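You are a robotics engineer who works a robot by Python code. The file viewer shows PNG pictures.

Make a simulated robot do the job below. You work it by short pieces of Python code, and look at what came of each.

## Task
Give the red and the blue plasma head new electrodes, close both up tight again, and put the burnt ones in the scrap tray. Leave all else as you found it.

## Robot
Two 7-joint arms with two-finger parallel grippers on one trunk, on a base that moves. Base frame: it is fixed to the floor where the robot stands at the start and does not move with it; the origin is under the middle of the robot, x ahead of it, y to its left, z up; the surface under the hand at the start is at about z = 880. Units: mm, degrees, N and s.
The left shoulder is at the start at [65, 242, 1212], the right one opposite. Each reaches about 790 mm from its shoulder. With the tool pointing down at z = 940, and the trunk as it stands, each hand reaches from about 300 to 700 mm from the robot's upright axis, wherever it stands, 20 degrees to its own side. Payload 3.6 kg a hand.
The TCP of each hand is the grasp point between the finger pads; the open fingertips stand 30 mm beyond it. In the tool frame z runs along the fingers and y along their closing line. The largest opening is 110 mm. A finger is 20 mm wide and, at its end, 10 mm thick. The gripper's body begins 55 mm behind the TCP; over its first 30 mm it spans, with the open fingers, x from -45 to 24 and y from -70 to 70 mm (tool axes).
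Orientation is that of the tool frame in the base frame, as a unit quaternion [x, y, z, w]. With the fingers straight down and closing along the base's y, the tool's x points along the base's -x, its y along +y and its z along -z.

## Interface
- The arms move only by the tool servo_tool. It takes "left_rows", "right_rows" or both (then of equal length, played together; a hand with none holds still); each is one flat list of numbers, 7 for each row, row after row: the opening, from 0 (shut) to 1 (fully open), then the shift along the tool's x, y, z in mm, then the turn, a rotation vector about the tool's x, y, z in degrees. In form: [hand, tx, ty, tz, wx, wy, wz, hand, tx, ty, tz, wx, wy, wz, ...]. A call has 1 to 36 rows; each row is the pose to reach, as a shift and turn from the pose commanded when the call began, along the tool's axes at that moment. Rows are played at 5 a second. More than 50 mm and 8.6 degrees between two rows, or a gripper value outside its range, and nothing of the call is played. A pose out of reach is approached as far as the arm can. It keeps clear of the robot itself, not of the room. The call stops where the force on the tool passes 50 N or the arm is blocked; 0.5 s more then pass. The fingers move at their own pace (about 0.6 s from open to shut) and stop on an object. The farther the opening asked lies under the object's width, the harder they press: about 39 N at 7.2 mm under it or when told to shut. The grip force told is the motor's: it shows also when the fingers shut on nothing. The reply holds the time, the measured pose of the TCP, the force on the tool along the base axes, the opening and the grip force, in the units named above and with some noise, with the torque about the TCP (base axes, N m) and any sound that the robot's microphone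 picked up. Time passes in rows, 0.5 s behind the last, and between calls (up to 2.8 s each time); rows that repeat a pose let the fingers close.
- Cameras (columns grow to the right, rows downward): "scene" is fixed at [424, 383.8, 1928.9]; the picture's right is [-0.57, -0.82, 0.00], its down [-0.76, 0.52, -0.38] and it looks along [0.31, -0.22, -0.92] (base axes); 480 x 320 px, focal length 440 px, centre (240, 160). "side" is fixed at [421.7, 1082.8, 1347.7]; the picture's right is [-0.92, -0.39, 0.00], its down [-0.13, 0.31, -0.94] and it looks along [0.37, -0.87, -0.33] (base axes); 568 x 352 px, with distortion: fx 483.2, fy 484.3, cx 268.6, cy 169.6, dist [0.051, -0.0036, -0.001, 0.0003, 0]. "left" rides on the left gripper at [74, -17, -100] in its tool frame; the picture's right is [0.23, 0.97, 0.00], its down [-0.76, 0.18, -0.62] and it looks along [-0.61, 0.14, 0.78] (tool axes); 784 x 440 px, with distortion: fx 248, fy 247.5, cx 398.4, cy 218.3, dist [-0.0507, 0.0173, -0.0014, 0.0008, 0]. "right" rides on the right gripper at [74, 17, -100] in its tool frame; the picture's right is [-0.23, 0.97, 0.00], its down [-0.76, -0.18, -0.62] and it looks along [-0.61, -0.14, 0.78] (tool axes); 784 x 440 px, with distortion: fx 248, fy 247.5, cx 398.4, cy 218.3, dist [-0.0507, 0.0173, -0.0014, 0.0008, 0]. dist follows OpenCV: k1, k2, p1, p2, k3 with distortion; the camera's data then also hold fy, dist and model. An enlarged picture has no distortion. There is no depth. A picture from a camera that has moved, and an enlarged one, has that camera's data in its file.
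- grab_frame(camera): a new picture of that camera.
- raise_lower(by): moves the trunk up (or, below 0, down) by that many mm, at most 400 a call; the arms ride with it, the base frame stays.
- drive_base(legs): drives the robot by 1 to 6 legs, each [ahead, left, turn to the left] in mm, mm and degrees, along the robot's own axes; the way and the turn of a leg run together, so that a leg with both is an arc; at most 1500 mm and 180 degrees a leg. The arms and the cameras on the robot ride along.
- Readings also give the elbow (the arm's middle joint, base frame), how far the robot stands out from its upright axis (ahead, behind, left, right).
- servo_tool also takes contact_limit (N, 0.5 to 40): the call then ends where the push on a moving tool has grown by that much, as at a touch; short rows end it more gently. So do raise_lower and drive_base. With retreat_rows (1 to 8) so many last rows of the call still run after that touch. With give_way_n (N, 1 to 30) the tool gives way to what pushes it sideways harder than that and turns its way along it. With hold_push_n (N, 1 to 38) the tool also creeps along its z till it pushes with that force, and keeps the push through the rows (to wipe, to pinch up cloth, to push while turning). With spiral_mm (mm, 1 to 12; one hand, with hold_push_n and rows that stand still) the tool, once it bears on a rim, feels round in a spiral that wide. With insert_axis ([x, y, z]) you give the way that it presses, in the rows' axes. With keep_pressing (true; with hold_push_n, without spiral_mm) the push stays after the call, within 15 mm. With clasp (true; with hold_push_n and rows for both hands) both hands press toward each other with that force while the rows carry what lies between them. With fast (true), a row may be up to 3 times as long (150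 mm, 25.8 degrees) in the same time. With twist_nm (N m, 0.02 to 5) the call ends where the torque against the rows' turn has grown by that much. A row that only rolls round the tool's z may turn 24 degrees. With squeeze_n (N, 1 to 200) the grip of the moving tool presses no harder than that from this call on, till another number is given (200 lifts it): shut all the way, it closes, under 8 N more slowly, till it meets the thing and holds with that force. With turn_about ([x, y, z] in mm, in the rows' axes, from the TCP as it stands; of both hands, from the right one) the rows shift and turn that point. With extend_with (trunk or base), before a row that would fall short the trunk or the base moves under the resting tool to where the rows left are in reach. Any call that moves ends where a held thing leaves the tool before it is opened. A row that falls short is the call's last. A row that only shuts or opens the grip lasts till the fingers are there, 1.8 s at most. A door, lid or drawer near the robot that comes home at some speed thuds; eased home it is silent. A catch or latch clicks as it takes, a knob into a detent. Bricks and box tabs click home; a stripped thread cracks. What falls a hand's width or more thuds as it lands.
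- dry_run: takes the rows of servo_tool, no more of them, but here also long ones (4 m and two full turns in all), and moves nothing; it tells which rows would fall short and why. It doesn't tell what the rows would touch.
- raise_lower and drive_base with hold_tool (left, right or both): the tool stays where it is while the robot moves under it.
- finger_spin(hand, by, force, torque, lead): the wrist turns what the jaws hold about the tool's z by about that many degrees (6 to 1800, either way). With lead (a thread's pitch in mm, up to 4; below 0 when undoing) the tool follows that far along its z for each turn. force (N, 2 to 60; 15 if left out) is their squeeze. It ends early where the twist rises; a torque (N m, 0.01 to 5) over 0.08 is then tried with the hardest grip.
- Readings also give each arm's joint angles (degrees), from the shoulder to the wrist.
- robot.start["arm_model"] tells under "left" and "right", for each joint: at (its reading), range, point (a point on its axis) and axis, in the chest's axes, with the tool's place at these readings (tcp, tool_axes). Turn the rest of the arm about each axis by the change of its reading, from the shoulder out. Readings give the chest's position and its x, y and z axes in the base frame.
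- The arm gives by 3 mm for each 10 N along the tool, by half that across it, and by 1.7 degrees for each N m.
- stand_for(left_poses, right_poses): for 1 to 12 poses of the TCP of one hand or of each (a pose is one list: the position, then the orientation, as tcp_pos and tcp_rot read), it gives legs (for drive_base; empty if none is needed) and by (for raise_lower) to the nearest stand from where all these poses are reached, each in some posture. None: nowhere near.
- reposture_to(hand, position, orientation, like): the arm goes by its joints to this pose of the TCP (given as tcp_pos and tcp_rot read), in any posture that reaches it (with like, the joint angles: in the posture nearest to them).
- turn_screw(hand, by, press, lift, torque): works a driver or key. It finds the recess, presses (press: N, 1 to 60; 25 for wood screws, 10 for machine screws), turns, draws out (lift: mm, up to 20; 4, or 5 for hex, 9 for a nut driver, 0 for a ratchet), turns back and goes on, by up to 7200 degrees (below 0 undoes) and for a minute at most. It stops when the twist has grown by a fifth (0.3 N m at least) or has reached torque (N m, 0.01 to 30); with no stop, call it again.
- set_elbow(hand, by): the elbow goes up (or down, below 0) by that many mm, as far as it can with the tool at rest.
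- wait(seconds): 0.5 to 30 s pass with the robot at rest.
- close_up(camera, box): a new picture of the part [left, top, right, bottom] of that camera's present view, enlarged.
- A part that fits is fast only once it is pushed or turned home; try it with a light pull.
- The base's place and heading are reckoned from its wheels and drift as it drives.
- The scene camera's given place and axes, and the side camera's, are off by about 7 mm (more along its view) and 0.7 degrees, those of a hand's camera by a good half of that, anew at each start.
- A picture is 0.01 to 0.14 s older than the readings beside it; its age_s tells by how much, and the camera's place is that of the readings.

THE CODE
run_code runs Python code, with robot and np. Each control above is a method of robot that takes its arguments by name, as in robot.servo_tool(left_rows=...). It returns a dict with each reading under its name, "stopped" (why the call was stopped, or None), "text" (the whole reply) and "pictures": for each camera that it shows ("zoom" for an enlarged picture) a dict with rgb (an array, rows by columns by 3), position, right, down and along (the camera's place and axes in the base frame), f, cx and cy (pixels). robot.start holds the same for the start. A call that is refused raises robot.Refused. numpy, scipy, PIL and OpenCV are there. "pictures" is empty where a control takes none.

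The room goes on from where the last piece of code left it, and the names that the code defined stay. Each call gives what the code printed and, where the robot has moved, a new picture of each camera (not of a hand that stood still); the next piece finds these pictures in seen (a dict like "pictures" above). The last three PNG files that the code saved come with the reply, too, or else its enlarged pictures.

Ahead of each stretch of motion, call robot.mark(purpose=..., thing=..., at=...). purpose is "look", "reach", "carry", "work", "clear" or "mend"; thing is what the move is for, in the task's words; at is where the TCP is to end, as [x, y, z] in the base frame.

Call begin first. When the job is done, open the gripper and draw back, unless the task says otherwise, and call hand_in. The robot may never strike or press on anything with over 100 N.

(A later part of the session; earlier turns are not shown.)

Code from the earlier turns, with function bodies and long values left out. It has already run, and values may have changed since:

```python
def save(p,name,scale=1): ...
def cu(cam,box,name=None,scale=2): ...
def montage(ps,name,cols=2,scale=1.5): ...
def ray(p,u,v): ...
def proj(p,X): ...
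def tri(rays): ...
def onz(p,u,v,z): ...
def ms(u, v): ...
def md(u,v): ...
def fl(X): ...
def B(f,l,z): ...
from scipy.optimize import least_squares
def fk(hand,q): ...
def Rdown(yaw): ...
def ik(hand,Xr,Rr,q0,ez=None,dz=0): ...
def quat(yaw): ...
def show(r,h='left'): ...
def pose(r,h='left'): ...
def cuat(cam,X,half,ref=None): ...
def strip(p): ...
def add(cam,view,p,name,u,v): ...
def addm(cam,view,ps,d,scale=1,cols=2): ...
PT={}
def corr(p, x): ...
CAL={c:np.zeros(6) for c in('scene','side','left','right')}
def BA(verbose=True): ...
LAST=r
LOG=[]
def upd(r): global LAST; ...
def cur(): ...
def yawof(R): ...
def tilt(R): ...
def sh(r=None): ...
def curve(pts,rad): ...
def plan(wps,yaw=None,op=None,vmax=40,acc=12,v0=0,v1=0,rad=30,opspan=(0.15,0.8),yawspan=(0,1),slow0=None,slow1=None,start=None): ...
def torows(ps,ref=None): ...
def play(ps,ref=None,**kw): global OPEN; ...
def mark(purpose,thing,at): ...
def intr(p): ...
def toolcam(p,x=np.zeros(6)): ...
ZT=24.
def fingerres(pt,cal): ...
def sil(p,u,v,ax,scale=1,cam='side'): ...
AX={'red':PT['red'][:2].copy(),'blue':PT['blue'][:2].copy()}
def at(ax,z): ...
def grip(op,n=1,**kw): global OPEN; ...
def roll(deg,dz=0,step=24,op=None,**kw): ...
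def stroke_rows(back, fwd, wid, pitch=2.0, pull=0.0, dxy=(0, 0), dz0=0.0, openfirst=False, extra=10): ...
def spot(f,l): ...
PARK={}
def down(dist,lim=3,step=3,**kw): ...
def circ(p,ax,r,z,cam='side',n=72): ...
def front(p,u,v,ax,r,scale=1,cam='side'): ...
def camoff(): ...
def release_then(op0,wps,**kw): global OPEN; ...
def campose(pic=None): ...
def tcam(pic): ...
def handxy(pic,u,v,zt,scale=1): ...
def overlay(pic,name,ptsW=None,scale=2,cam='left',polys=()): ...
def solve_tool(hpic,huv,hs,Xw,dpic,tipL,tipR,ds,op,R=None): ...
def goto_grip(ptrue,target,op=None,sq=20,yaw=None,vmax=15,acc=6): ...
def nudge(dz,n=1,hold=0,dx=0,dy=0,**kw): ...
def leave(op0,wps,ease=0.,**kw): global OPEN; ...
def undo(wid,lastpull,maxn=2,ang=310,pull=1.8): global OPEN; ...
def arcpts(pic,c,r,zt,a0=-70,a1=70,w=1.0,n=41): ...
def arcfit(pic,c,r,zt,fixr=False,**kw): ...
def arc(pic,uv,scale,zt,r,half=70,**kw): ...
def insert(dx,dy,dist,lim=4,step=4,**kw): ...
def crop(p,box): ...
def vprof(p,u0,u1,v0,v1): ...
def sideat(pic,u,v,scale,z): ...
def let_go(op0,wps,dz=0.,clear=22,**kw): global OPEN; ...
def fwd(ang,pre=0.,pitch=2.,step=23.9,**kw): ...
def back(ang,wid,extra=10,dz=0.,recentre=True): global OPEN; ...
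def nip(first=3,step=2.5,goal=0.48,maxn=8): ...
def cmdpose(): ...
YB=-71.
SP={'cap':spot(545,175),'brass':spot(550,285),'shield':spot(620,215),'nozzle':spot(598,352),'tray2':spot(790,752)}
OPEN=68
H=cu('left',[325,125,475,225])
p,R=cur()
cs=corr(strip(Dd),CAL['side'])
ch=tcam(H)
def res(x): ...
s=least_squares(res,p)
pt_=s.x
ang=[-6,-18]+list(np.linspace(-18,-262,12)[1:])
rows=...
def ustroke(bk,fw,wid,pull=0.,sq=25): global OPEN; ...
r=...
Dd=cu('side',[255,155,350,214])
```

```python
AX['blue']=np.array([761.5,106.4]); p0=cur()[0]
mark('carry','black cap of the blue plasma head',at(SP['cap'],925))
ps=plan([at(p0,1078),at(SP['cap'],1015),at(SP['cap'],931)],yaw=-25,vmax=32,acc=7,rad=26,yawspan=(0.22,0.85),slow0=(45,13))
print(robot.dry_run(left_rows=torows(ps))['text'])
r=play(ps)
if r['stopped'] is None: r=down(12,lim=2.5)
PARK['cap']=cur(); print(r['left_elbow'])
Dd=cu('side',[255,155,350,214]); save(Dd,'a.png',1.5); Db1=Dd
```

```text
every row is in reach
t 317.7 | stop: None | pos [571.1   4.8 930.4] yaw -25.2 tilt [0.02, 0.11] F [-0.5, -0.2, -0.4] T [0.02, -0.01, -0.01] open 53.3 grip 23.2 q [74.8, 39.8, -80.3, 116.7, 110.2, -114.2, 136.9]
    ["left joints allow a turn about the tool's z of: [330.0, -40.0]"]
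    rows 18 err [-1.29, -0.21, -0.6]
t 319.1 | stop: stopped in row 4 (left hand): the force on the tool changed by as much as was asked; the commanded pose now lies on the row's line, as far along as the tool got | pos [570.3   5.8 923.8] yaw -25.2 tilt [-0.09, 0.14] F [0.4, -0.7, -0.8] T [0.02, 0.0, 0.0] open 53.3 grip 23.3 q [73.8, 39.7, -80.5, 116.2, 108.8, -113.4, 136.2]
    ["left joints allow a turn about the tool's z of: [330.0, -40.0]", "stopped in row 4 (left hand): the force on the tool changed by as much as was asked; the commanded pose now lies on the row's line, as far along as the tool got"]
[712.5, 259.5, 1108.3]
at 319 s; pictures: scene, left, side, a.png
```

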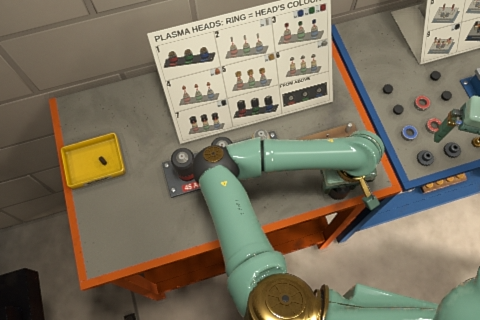

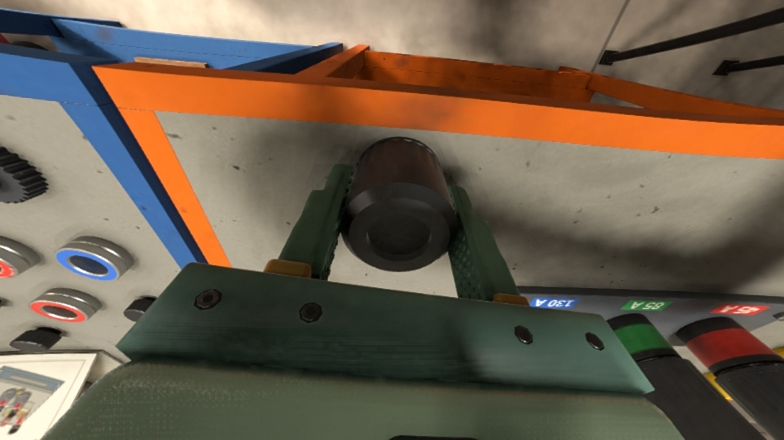

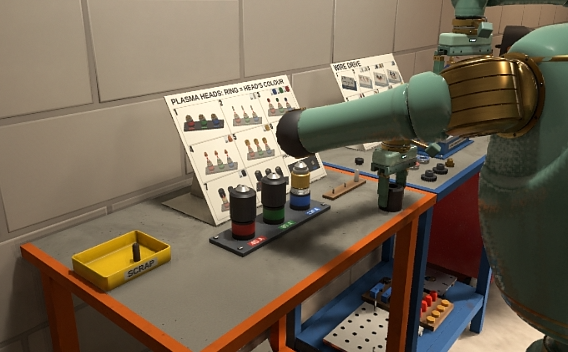

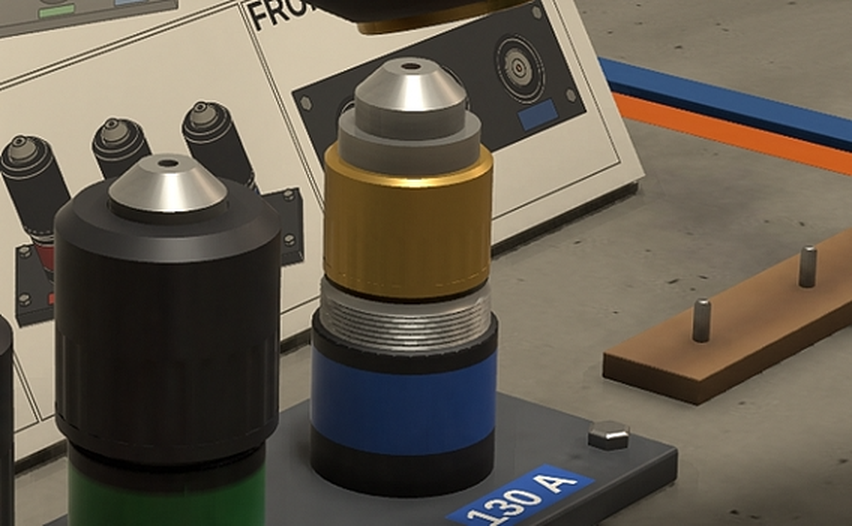

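```python
p0=cur()[0]; g=at(AX['blue'],1034)
mark('reach','shield of the blue plasma head',at(AX['blue'],1013))
r=let_go(70,[at(p0,1010),at(AX['blue'],1072),g],dz=0.6,clear=35,yaw=YB,op=42,vmax=34,acc=7,rad=30,yawspan=(0.2,0.85),opspan=(0.3,0.8)); print(r['left_elbow'])
H=cu('left',[335,150,465,223]); Dd=cu('side',[255,145,350,204]); montage([H,Dd],'a.png',scale=1.25)
```

```text
t 323.5 | stop: None | pos [ 763.1  107.6 1034.2] yaw -71.0 tilt [-0.09, 0.07] F [0.2, -0.2, -0.8] T [0.02, -0.02, 0.03] open 41.5 grip 0.1 q [74.6, 64.3, -58.8, 105.9, 129.9, -128.9, 63.1]
    ["left joints allow a turn about the tool's z of: [260.0, -120.0]"]
    rows 19 err [1.6, 1.2, 0.2]
[724.2, 383.9, 1163.8]
at 323 s; pictures: scene, left, side, a.png
```

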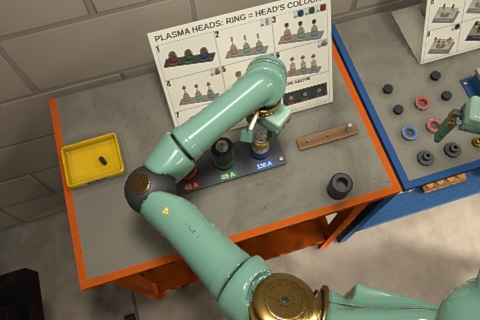

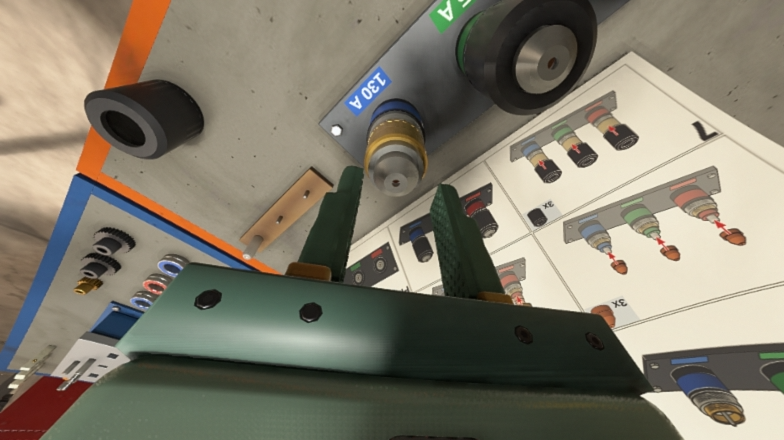

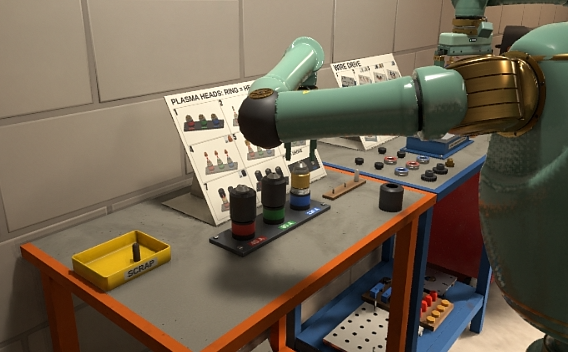

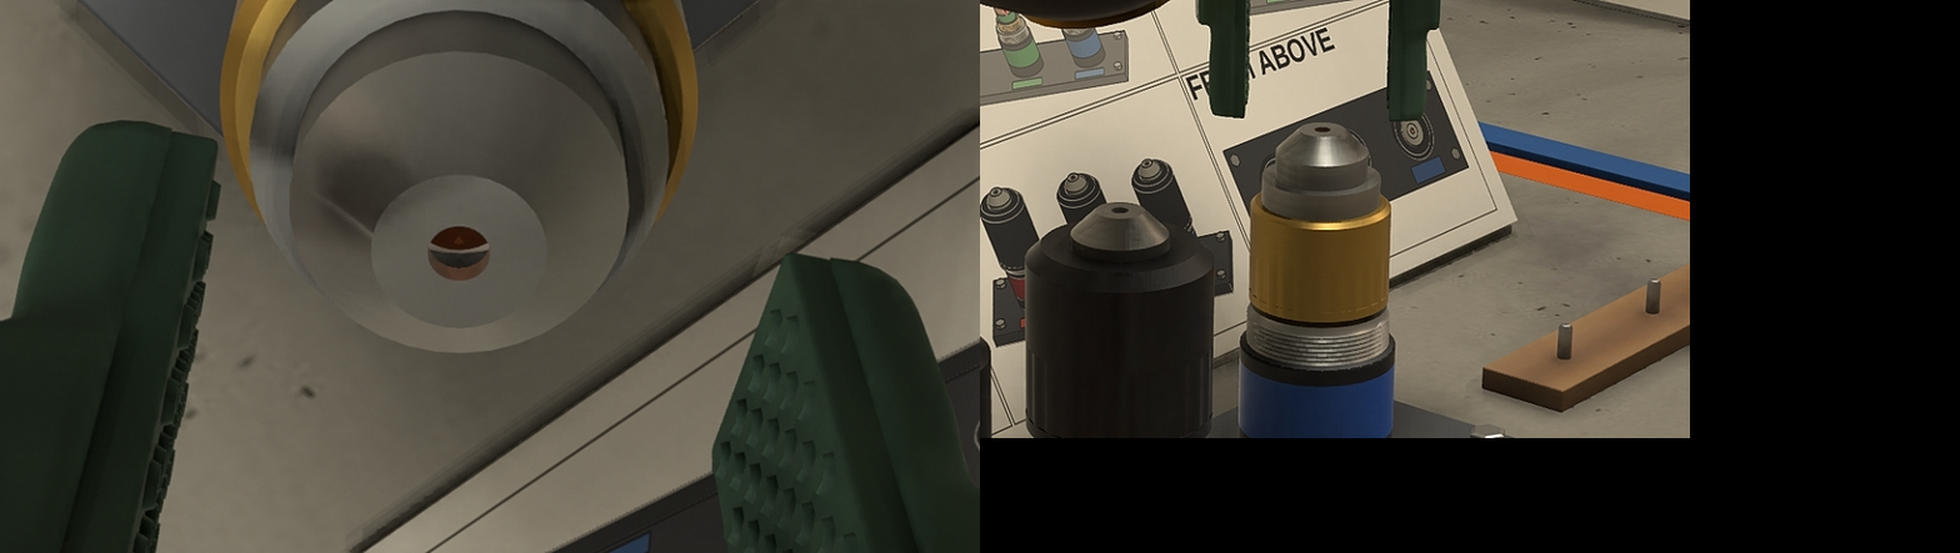

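```python
pt_,e=solve_tool(H,(459,253),1.25,PT['blue'],Dd,(1244-980,118),(1391-980,120),1.25,41.5); print(pt_,e,cur()[1].T@(PT['blue']-pt_))
assert np.linalg.norm(pt_-cur()[0])<4
r=goto_grip(pt_,at(PT['blue'],1013.7),op=38,sq=20,vmax=10,acc=4)
H=cu('left',[335,170,465,243]); Dd=cu('side',[255,145,350,204]); montage([H,Dd],'a.png',scale=0.9)
```

```text
[ 762.9  105.8 1033.7] [ 0.9  0.3  0.4 -0.7 -2.   0.4] [ 0.7 -1.7 30.3]
t 325.7 | stop: None | pos [ 761.   105.3 1014.2] yaw -71.0 tilt [0.16, 0.03] F [0.0, -0.5, 1.4] T [-0.01, -0.04, 0.0] open 27.0 grip 18.8 q [71.1, 64.3, -58.2, 106.7, 125.5, -125.3, 61.0]
    ["left joints allow a turn about the tool's z of: [250.0, -120.0]"]
    rows 7 err [0.03, -0.59, 0.5]
at 326 s; pictures: scene, left, side, a.png
```

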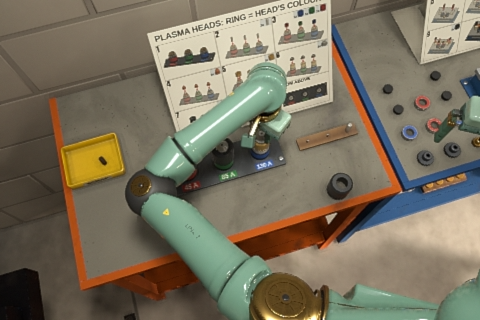

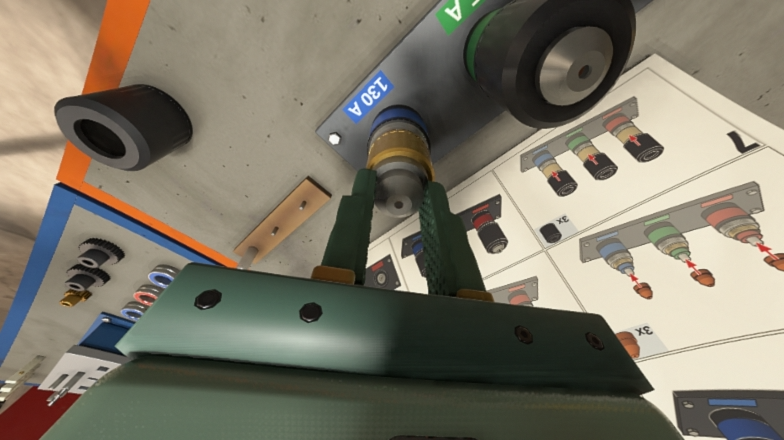

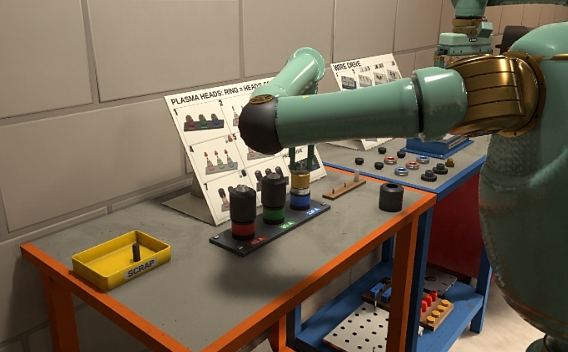

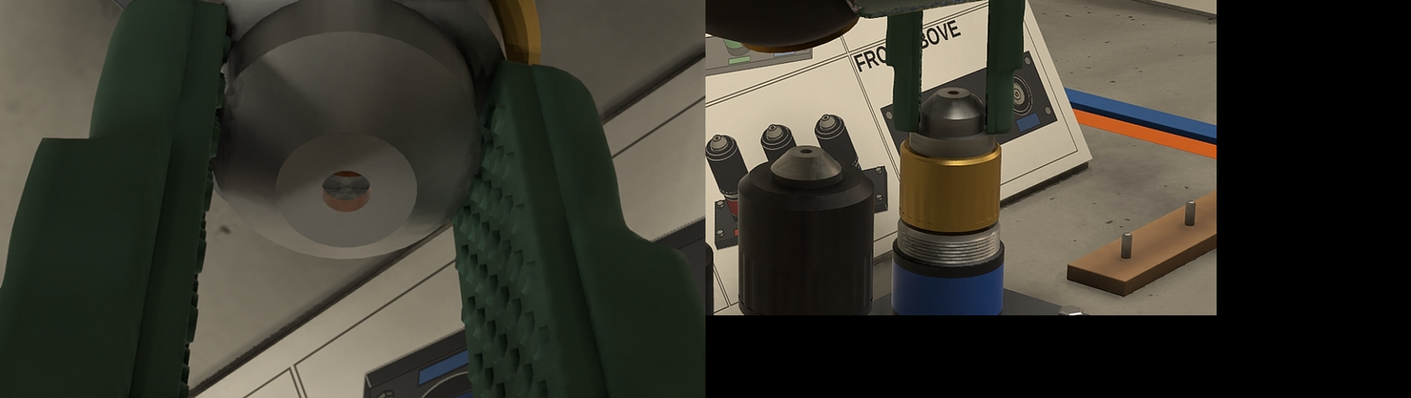

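```python
SP['shield']=spot(615,220); p0=cur()[0]
mark('carry','shield of the blue plasma head',at(SP['shield'],918))
ps=plan([at(p0,1062),at(SP['shield'],1030),at(SP['shield'],925)],yaw=-105,vmax=32,acc=7,rad=22,yawspan=(0.2,0.85),slow0=(14,8))
r=play(ps)
if r['stopped'] is None: r=down(12,lim=2.5)
PARK['shield']=cur(); print(r['left_elbow'])
Dd=cu('side',[255,155,350,214]); save(Dd,'a.png',1.5); REF_blue_brass=Dd
```

```text
t 328.8 | stop: None | pos [652.6  28.3 924.7] yaw -104.9 tilt [-0.32, 0.04] F [-0.9, 0.2, -0.9] T [-0.03, 0.01, 0.01] open 27.0 grip 19.0 q [56.6, 44.5, -55.6, 110.9, 110.8, -128.1, 45.4]
    ["left joints allow a turn about the tool's z of: [230.0, -130.0]"]
    rows 14 err [-0.0, 1.14, -0.3]
t 330.1 | stop: stopped in row 4 (left hand): the force on the tool changed by as much as was asked; the commanded pose now lies on the row's line, as far along as the tool got | pos [652.9  28.5 917.7] yaw -104.9 tilt [-0.32, 0.04] F [-0.4, -0.7, -1.4] T [0.01, -0.02, -0.02] open 27.0 grip 18.6 q [55.8, 44.2, -55.5, 110.4, 109.5, -127.3, 44.5]
    ["left joints allow a turn about the tool's z of: [230.0, -130.0]", "stopped in row 4 (left hand): the force on the tool changed by as much as was asked; the commanded pose now lies on the row's line, as far along as the tool got"]
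[696.4, 308.9, 1061.6]
at 330 s; pictures: scene, left, side, a.png
```

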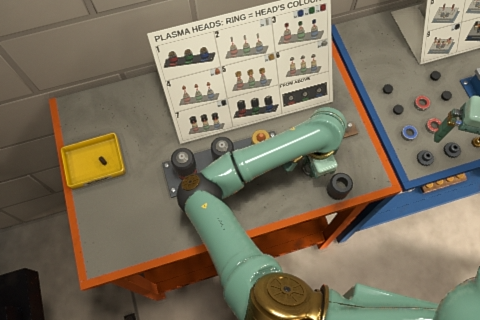

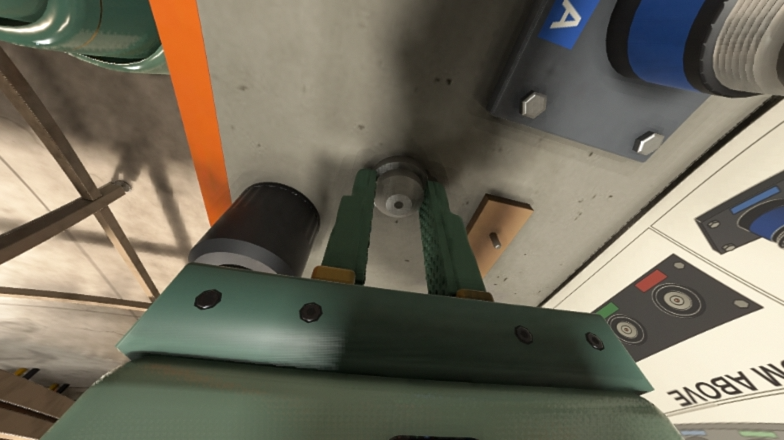

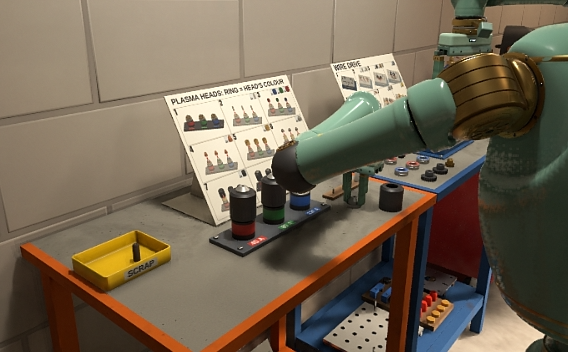

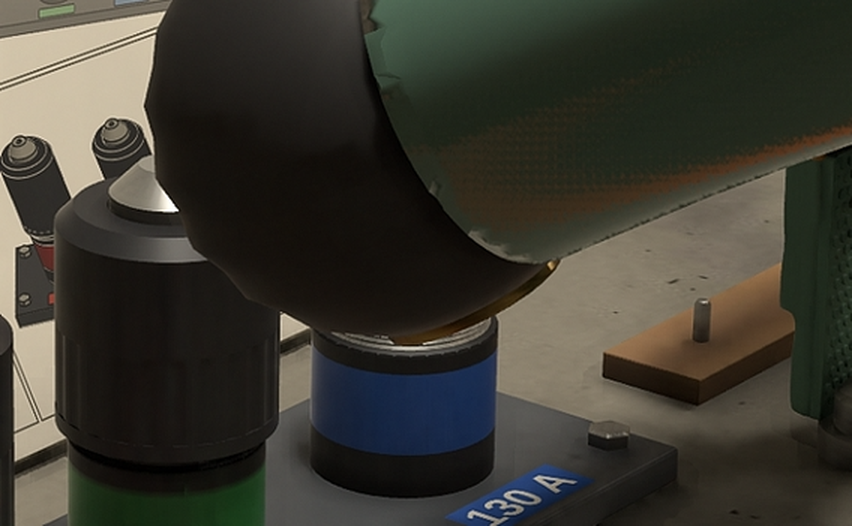

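```python
p0=cur()[0]; g=at(AX['blue'],1026)
mark('reach','brass cap of the blue plasma head',at(AX['blue'],977))
r=let_go(42,[at(p0,1030),at(AX['blue'],1056),g],dz=0.5,yaw=-205,op=58,vmax=32,acc=7,rad=30,yawspan=(0.15,0.97),opspan=(0.25,0.7)); print(r['left_elbow'])
r=upd(robot.set_elbow(hand='left',by=float(1205-r['left_elbow'][2]))); sh(); print(r['left_elbow'])
H=cu('left',[335,140,465,223]); Dd=cu('side',[255,155,350,214]); montage([H,Dd],'a.png',scale=1.25); REF_blue_brass=Dd
```

```text
t 335.0 | stop: None | pos [ 760.5  106.7 1026.5] yaw 154.9 tilt [0.02, 0.11] F [-0.3, -0.2, -0.2] T [0.01, 0.0, 0.01] open 58.0 grip 0.0 q [62.4, 60.2, -43.3, 106.8, 132.2, -140.5, -63.6]
    ["left joints allow a turn about the tool's z of: [120.0, -250.0]"]
    rows 21 err [-1.0, 0.3, 0.5]
[716.6, 378.4, 1127.0]
t 336.4 | stop: None | pos [ 760.5  106.5 1026.7] yaw 155.2 tilt [0.11, -0.02] F [0.3, 0.1, -0.3] T [0.01, 0.0, 0.01] open 58.0 grip 0.1 q [95.0, 67.4, -85.4, 107.0, 126.9, -113.2, -78.6]
[724.2, 393.7, 1201.4]
at 336 s; pictures: scene, left, side, a.png
```

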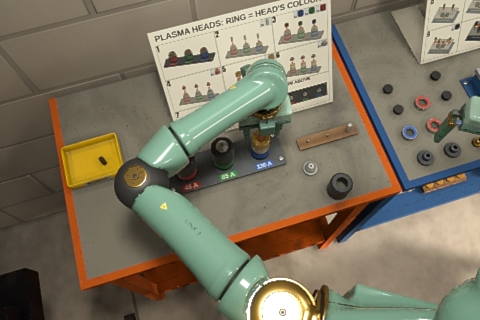

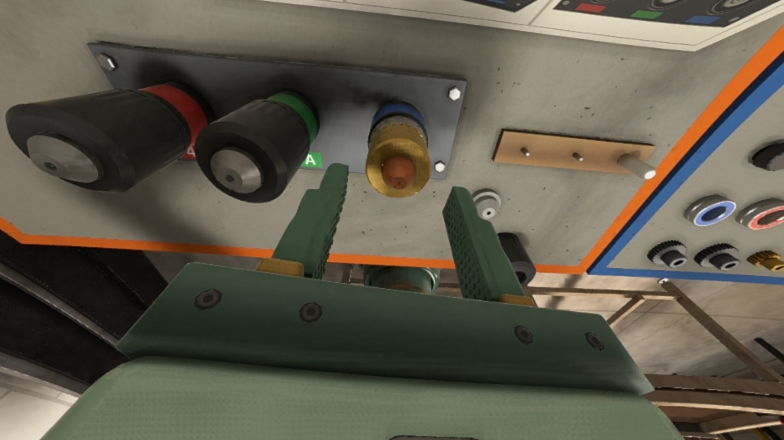

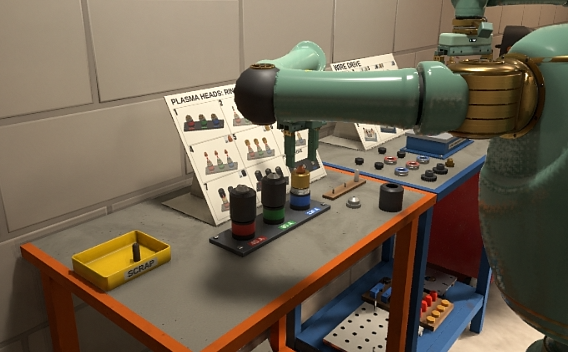

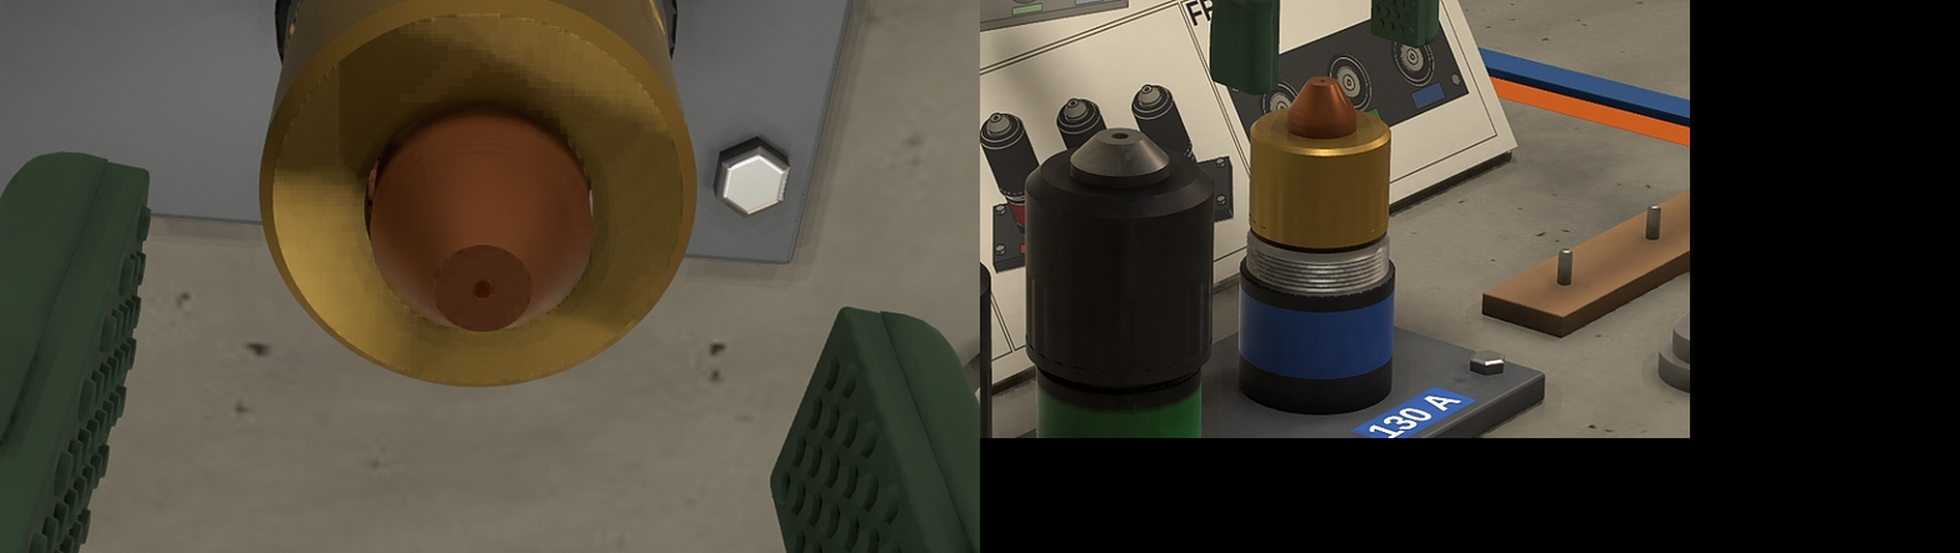

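```python
p,R=cur(); o=handxy(H,482,288,p[2]-995.2,1.25); c=arcfit(H,o[:2],19.8,p[2]-981,a0=-170,a1=170,w=0.8); print(o,c)
assert np.hypot(*c[:2])<3 and abs(c[2]-19.8)<0.3
g=p+R@np.array([c[0],c[1],0]); g[2]=977.3
r=goto_grip(p,g,op=54,sq=200,vmax=16,acc=6)
assert 41<r['left_opening']<44 and r['stopped'] is None and np.linalg.norm(r['left_contact_force'])<10
mark('work','brass cap of the blue plasma head',at(AX['blue'],986))
ang=[-6,-18]+list(np.linspace(-18,-232,10)[1:]); rows=[]
for x in ang: rows+=[0,0,0,2*x/360,0,0,x]
r=upd(robot.servo_tool(left_rows=[float(x) for x in rows])); sh(); print(r['left_elbow'])
```

```text
[ 0.5 -0.  31.5] [0.37, -0.05, 20.13, 0.14]
Traceback (most recent call last):
  File "code107", line 3, in <module>
    assert np.hypot(*c[:2])<3 and abs(c[2]-19.8)<0.3
           ^^^^^^^^^^^^^^^^^^^^^^^^^^^^^^^^^^^^^^^^^
AssertionError
at 336 s; pictures: none, as the robot has not moved
```

```python
g=p+R@np.array([0.4,-0.05,0]); g[2]=977.5
r=goto_grip(p,g,op=54,sq=200,vmax=16,acc=6)
assert 41<r['left_opening']<44 and r['stopped'] is None and np.linalg.norm(r['left_contact_force'])<10
mark('work','brass cap of the blue plasma head',at(AX['blue'],986))
ang=[-6,-18]+list(np.linspace(-18,-232,10)[1:]); rows=[]
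for x in ang: rows+=[0,0,0,2*x/360,0,0,x]
r=upd(robot.servo_tool(left_rows=[float(x) for x in rows])); sh(); print(r['left_elbow'])
```

```text
t 339.1 | stop: None | pos [761.7 106.8 976. ] yaw 154.7 tilt [0.03, 0.11] F [1.3, 1.3, -0.3] T [0.19, -0.17, 0.01] open 41.9 grip 38.9 q [87.5, 66.9, -85.2, 106.2, 118.2, -105.3, -83.3]
    ["left joints allow a turn about the tool's z of: [90.0, -260.0]"]
    rows 8 err [0.82, 0.42, -1.5]
t 341.8 | stop: None | pos [761.3 105.8 977.2] yaw 26.7 tilt [0.03, -0.11] F [-2.2, 2.2, -3.3] T [0.14, 0.26, -0.02] open 41.9 grip 39.6 q [104.6, 66.1, -107.1, 106.2, 118.5, -94.7, 144.4]
    ["left joints allow a turn about the tool's z of: [320.0, -30.0]"]
[728.4, 389.2, 1220.9]
at 342 s; pictures: scene, left, side
```

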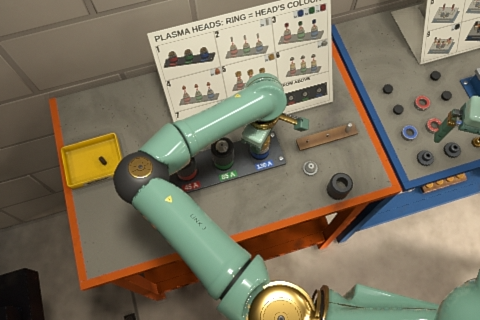

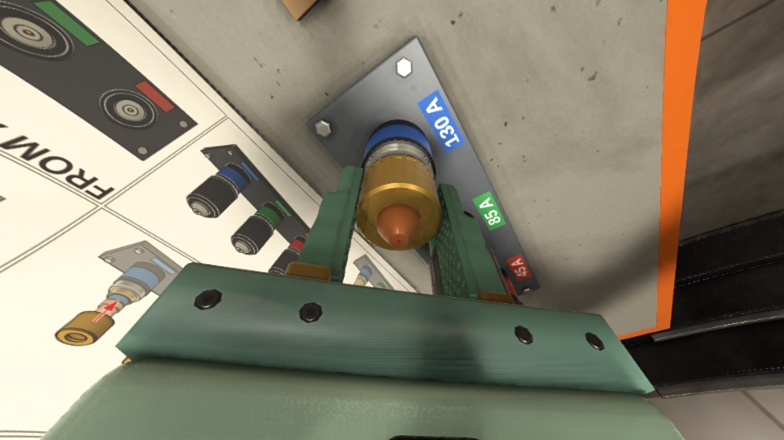

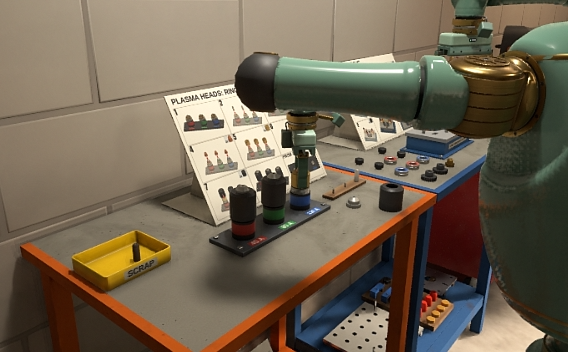

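```python
for bk,pull in ((292,0),(292,0),(292,2)):
    r=ustroke(bk,292,42.5,pull)
    if r['stopped']: break
Dd=cu('side',[255,155,350,214]); save(Dd,'a.png',1.5)
```

```text
t 349.1 | stop: None | pos [761.9 106.5 979.5] yaw 26.9 tilt [0.11, 0.03] F [-0.6, 2.3, -0.5] T [0.12, 0.12, -0.04] open 42.4 grip 23.4 q [106.6, 66.1, -108.6, 106.4, 119.4, -94.9, 144.7]
    ["left joints allow a turn about the tool's z of: [320.0, -30.0]"]
    elbow [729.1, 388.8, 1224.0]
t 356.3 | stop: None | pos [761.2 105.8 981.9] yaw 26.9 tilt [0.11, 0.03] F [-0.1, 1.0, -1.3] T [0.12, 0.21, -0.05] open 41.9 grip 23.1 q [107.4, 66.0, -109.2, 106.4, 119.7, -94.9, 144.7]
    ["left joints allow a turn about the tool's z of: [320.0, -30.0]"]
    elbow [726.0, 386.8, 1224.7]
t 363.8 | stop: None | pos [760.6 105.9 984.2] yaw 26.8 tilt [0.0, 0.0] F [-1.3, 0.5, -1.5] T [-0.01, 0.06, 0.0] open 41.9 grip 22.8 q [106.0, 66.1, -107.7, 106.1, 119.8, -95.6, 144.7]
    ["left joints allow a turn about the tool's z of: [320.0, -30.0]"]
    elbow [729.9, 388.7, 1224.1]
at 364 s; pictures: scene, left, side, a.png
```

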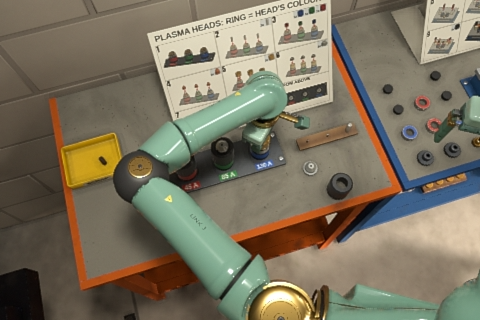

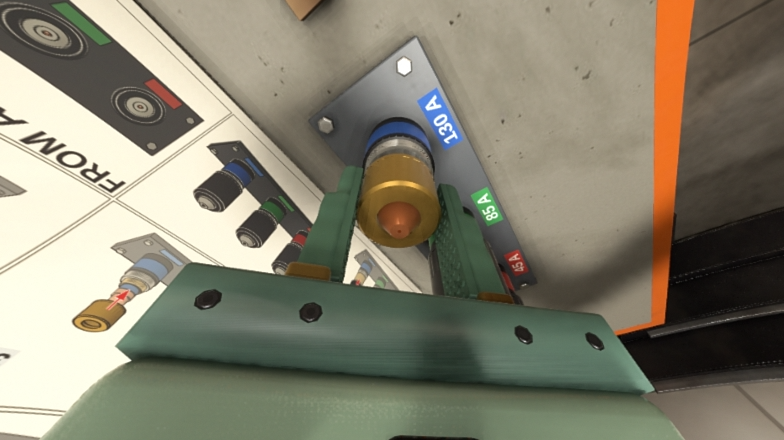

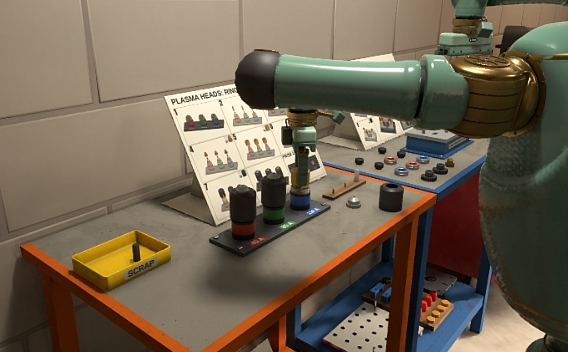

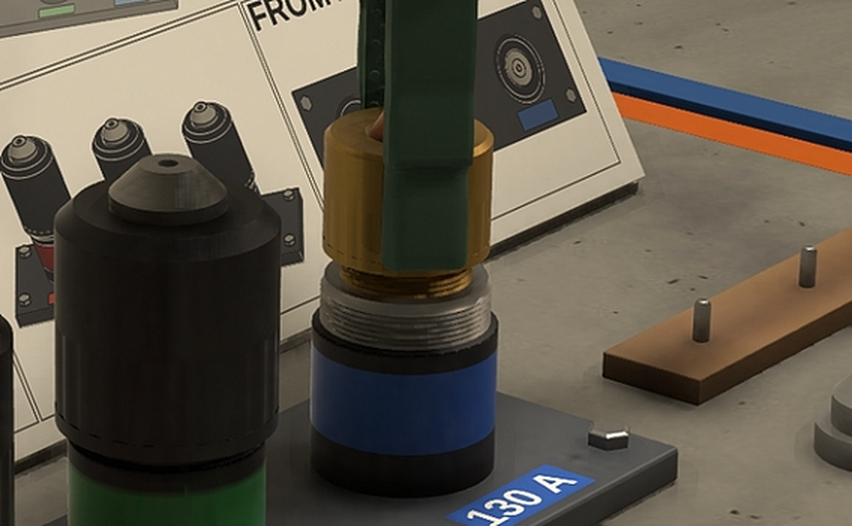

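```python
SP['brass']=spot(548,290); p0=cur()[0]
mark('carry','brass cap of the blue plasma head',at(SP['brass'],915))
ps=plan([at(p0,1060),at(SP['brass'],1015),at(SP['brass'],920)],yaw=-25,vmax=30,acc=7,rad=22,yawspan=(0.22,0.85),slow0=(25,9))
print(robot.dry_run(left_rows=torows(ps))['text'])
r=play(ps)
if r['stopped'] is None: r=down(12,lim=2.5)
PARK['brass']=cur(); print(r['left_elbow'])
Dd=cu('side',[255,155,350,214]); save(Dd,'a.png',1.5); REF_blue_nozzle=Dd
```

```text
every row is in reach
t 367.4 | stop: None | pos [610.2 114.  921.5] yaw -25.0 tilt [0.11, -0.02] F [0.8, -0.6, -0.7] T [0.01, 0.0, 0.0] open 41.9 grip 23.0 q [94.7, 61.5, -108.5, 131.6, 101.4, -90.0, 123.4]
    ["left joints allow a turn about the tool's z of: [290.0, -50.0]"]
    rows 17 err [0.75, 0.08, 1.5]
t 368.8 | stop: stopped in row 4 (left hand): the force on the tool changed by as much as was asked; the commanded pose now lies on the row's line, as far along as the tool got | pos [610.5 113.2 914.8] yaw -25.0 tilt [0.11, -0.02] F [0.0, -1.1, -1.2] T [0.0, 0.0, 0.0] open 41.9 grip 22.3 q [93.6, 61.1, -108.6, 131.1, 100.1, -89.3, 123.3]
    ["left joints allow a turn about the tool's z of: [290.0, -50.0]", "stopped in row 4 (left hand): the force on the tool changed by as much as was asked; the commanded pose now lies on the row's line, as far along as the tool got"]
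[730.4, 362.5, 1190.5]
at 369 s; pictures: scene, left, side, a.png
```

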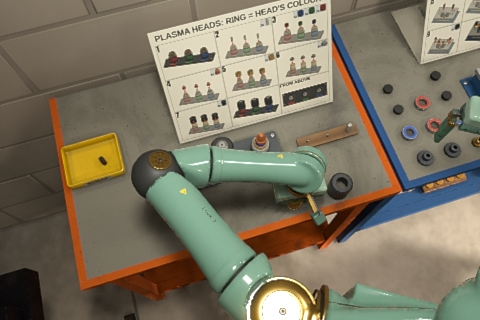

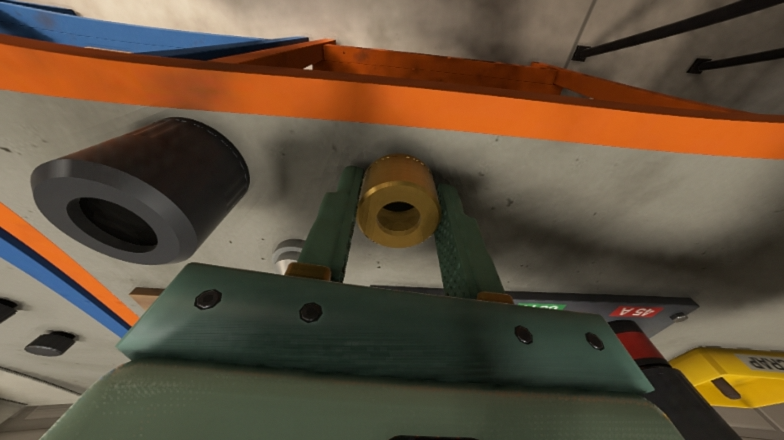

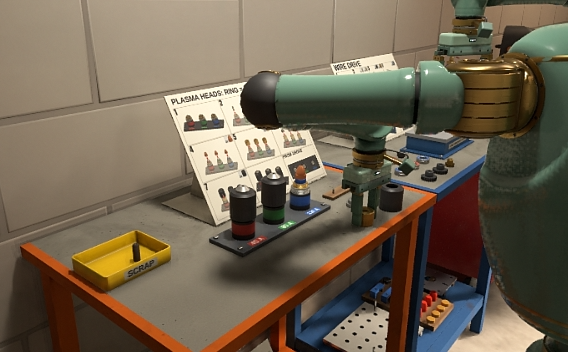

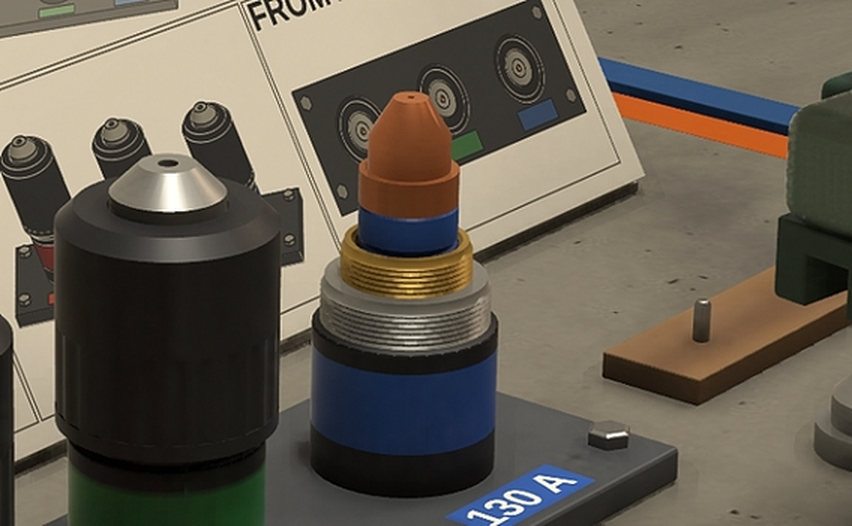

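```python
p0=cur()[0]; g=at(AX['blue'],1026)
mark('reach','nozzle of the blue plasma head',at(AX['blue'],1002))
r=let_go(58,[at(p0,1030),at(AX['blue'],1054),g],dz=0.6,clear=28,yaw=YB,op=38,vmax=32,acc=7,rad=30,yawspan=(0.2,0.9),opspan=(0.35,0.8))
H=cu('left',[335,145,465,218]); Dd=cu('side',[255,150,350,209]); montage([H,Dd],'a.png',scale=1.25)
```

```text
t 372.7 | stop: None | pos [ 760.9  106.9 1025.3] yaw -70.9 tilt [0.19, -0.13] F [0.6, -0.3, -0.5] T [-0.01, 0.0, 0.0] open 37.6 grip 0.1 q [102.0, 67.3, -94.4, 106.8, 126.4, -108.6, 52.9]
    ["left joints allow a turn about the tool's z of: [260.0, -130.0]"]
    rows 17 err [-0.6, 0.5, -0.7]
at 373 s; pictures: scene, left, side, a.png
```

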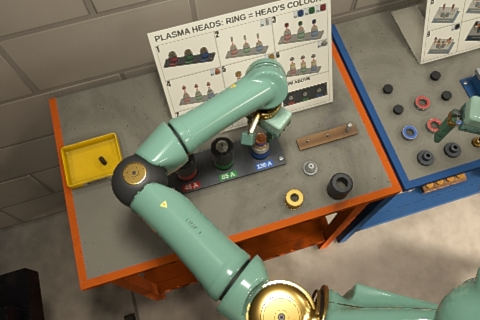

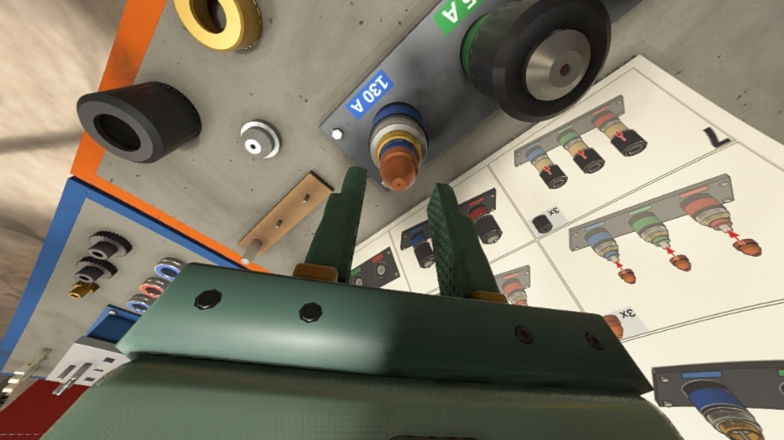

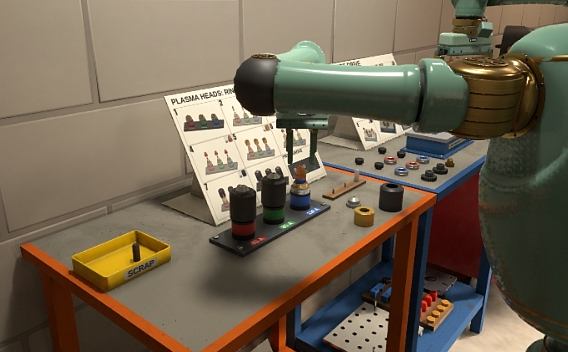

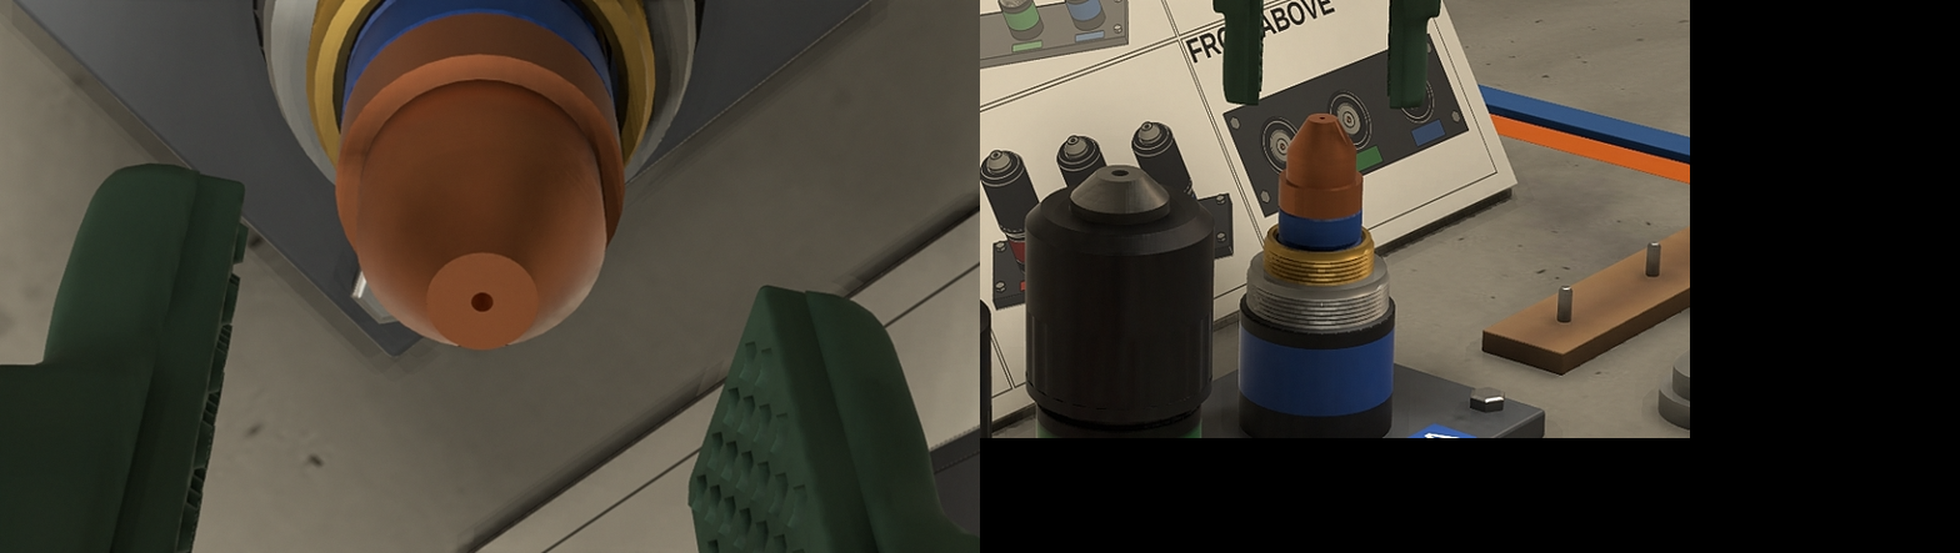

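```python
NT=at(PT['blue'],995.2)
pt_,e=solve_tool(H,(482,302),1.25,NT,Dd,(1259-980,105),(1391-980,107),1.25,37.6); print(pt_,e,cur()[1].T@(NT-pt_))
assert np.linalg.norm(pt_-cur()[0])<4
r=goto_grip(pt_,at(PT['blue'],1001.7),op=32,sq=20,vmax=10,acc=4)
assert 19<r['left_opening']<22 and r['stopped'] is None
H=cu('left',[335,160,465,233]); save(H,'b.png',0.8)
SP['nozzle']=spot(602,352); p0=cur()[0]
mark('carry','nozzle of the blue plasma head',at(SP['nozzle'],920))
ps=plan([at(p0,1046),at(SP['nozzle'],1025),at(SP['nozzle'],926)],yaw=YB,vmax=28,acc=7,rad=20,slow0=(14,8))
r=play(ps)
if r['stopped'] is None: r=down(12,lim=2.5)
PARK['nozzle']=cur(); print(r['left_elbow'])
Dd=cu('side',[255,150,350,209]); save(Dd,'a.png',1.5); REF_blue_el=Dd
```

```text
[ 760.2  106.4 1026.6] [ 1.4  0.5 -1.2 -0.9 -1.3  0.4] [-0.6  0.5 31.4]
t 374.9 | stop: None | pos [ 762.2  105.7 1001.1] yaw -70.9 tilt [-0.09, 0.07] F [-0.3, 0.7, -0.1] T [-0.04, 0.05, -0.01] open 24.3 grip 18.8 q [98.5, 67.2, -94.6, 106.5, 122.4, -104.7, 51.0]
    ["left joints allow a turn about the tool's z of: [230.0, -130.0]"]
    rows 7 err [1.23, -0.19, -0.6]
Traceback (most recent call last):
  File "code112", line 6, in <module>
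    assert 19<r['left_opening']<22 and r['stopped'] is None
           ^^^^^^^^^^^^^^^^^^^^^^^^^^^^^^^^^^^^^^^^^^^^^^^^
AssertionError
at 375 s; pictures: scene, left, side
```

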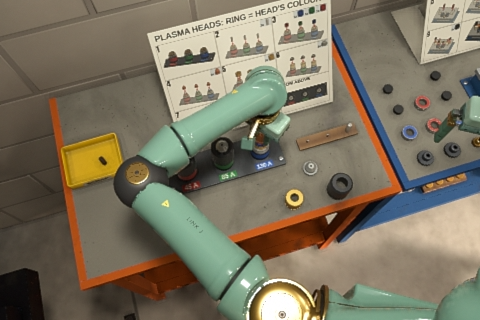

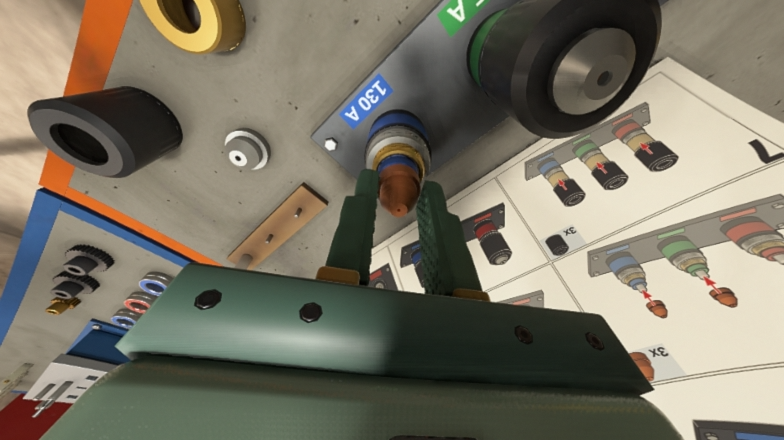

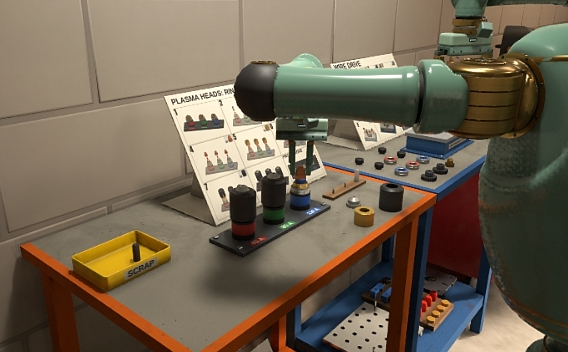

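```python
H=cu('left',[335,160,465,233]); Dd=cu('side',[255,150,350,209]); save(H,'a.png',1); montage([crop(Dd,(200,70,350,230))],'b.png',cols=1,scale=4)
```

```text
at 375 s; pictures: a.png, b.png
```

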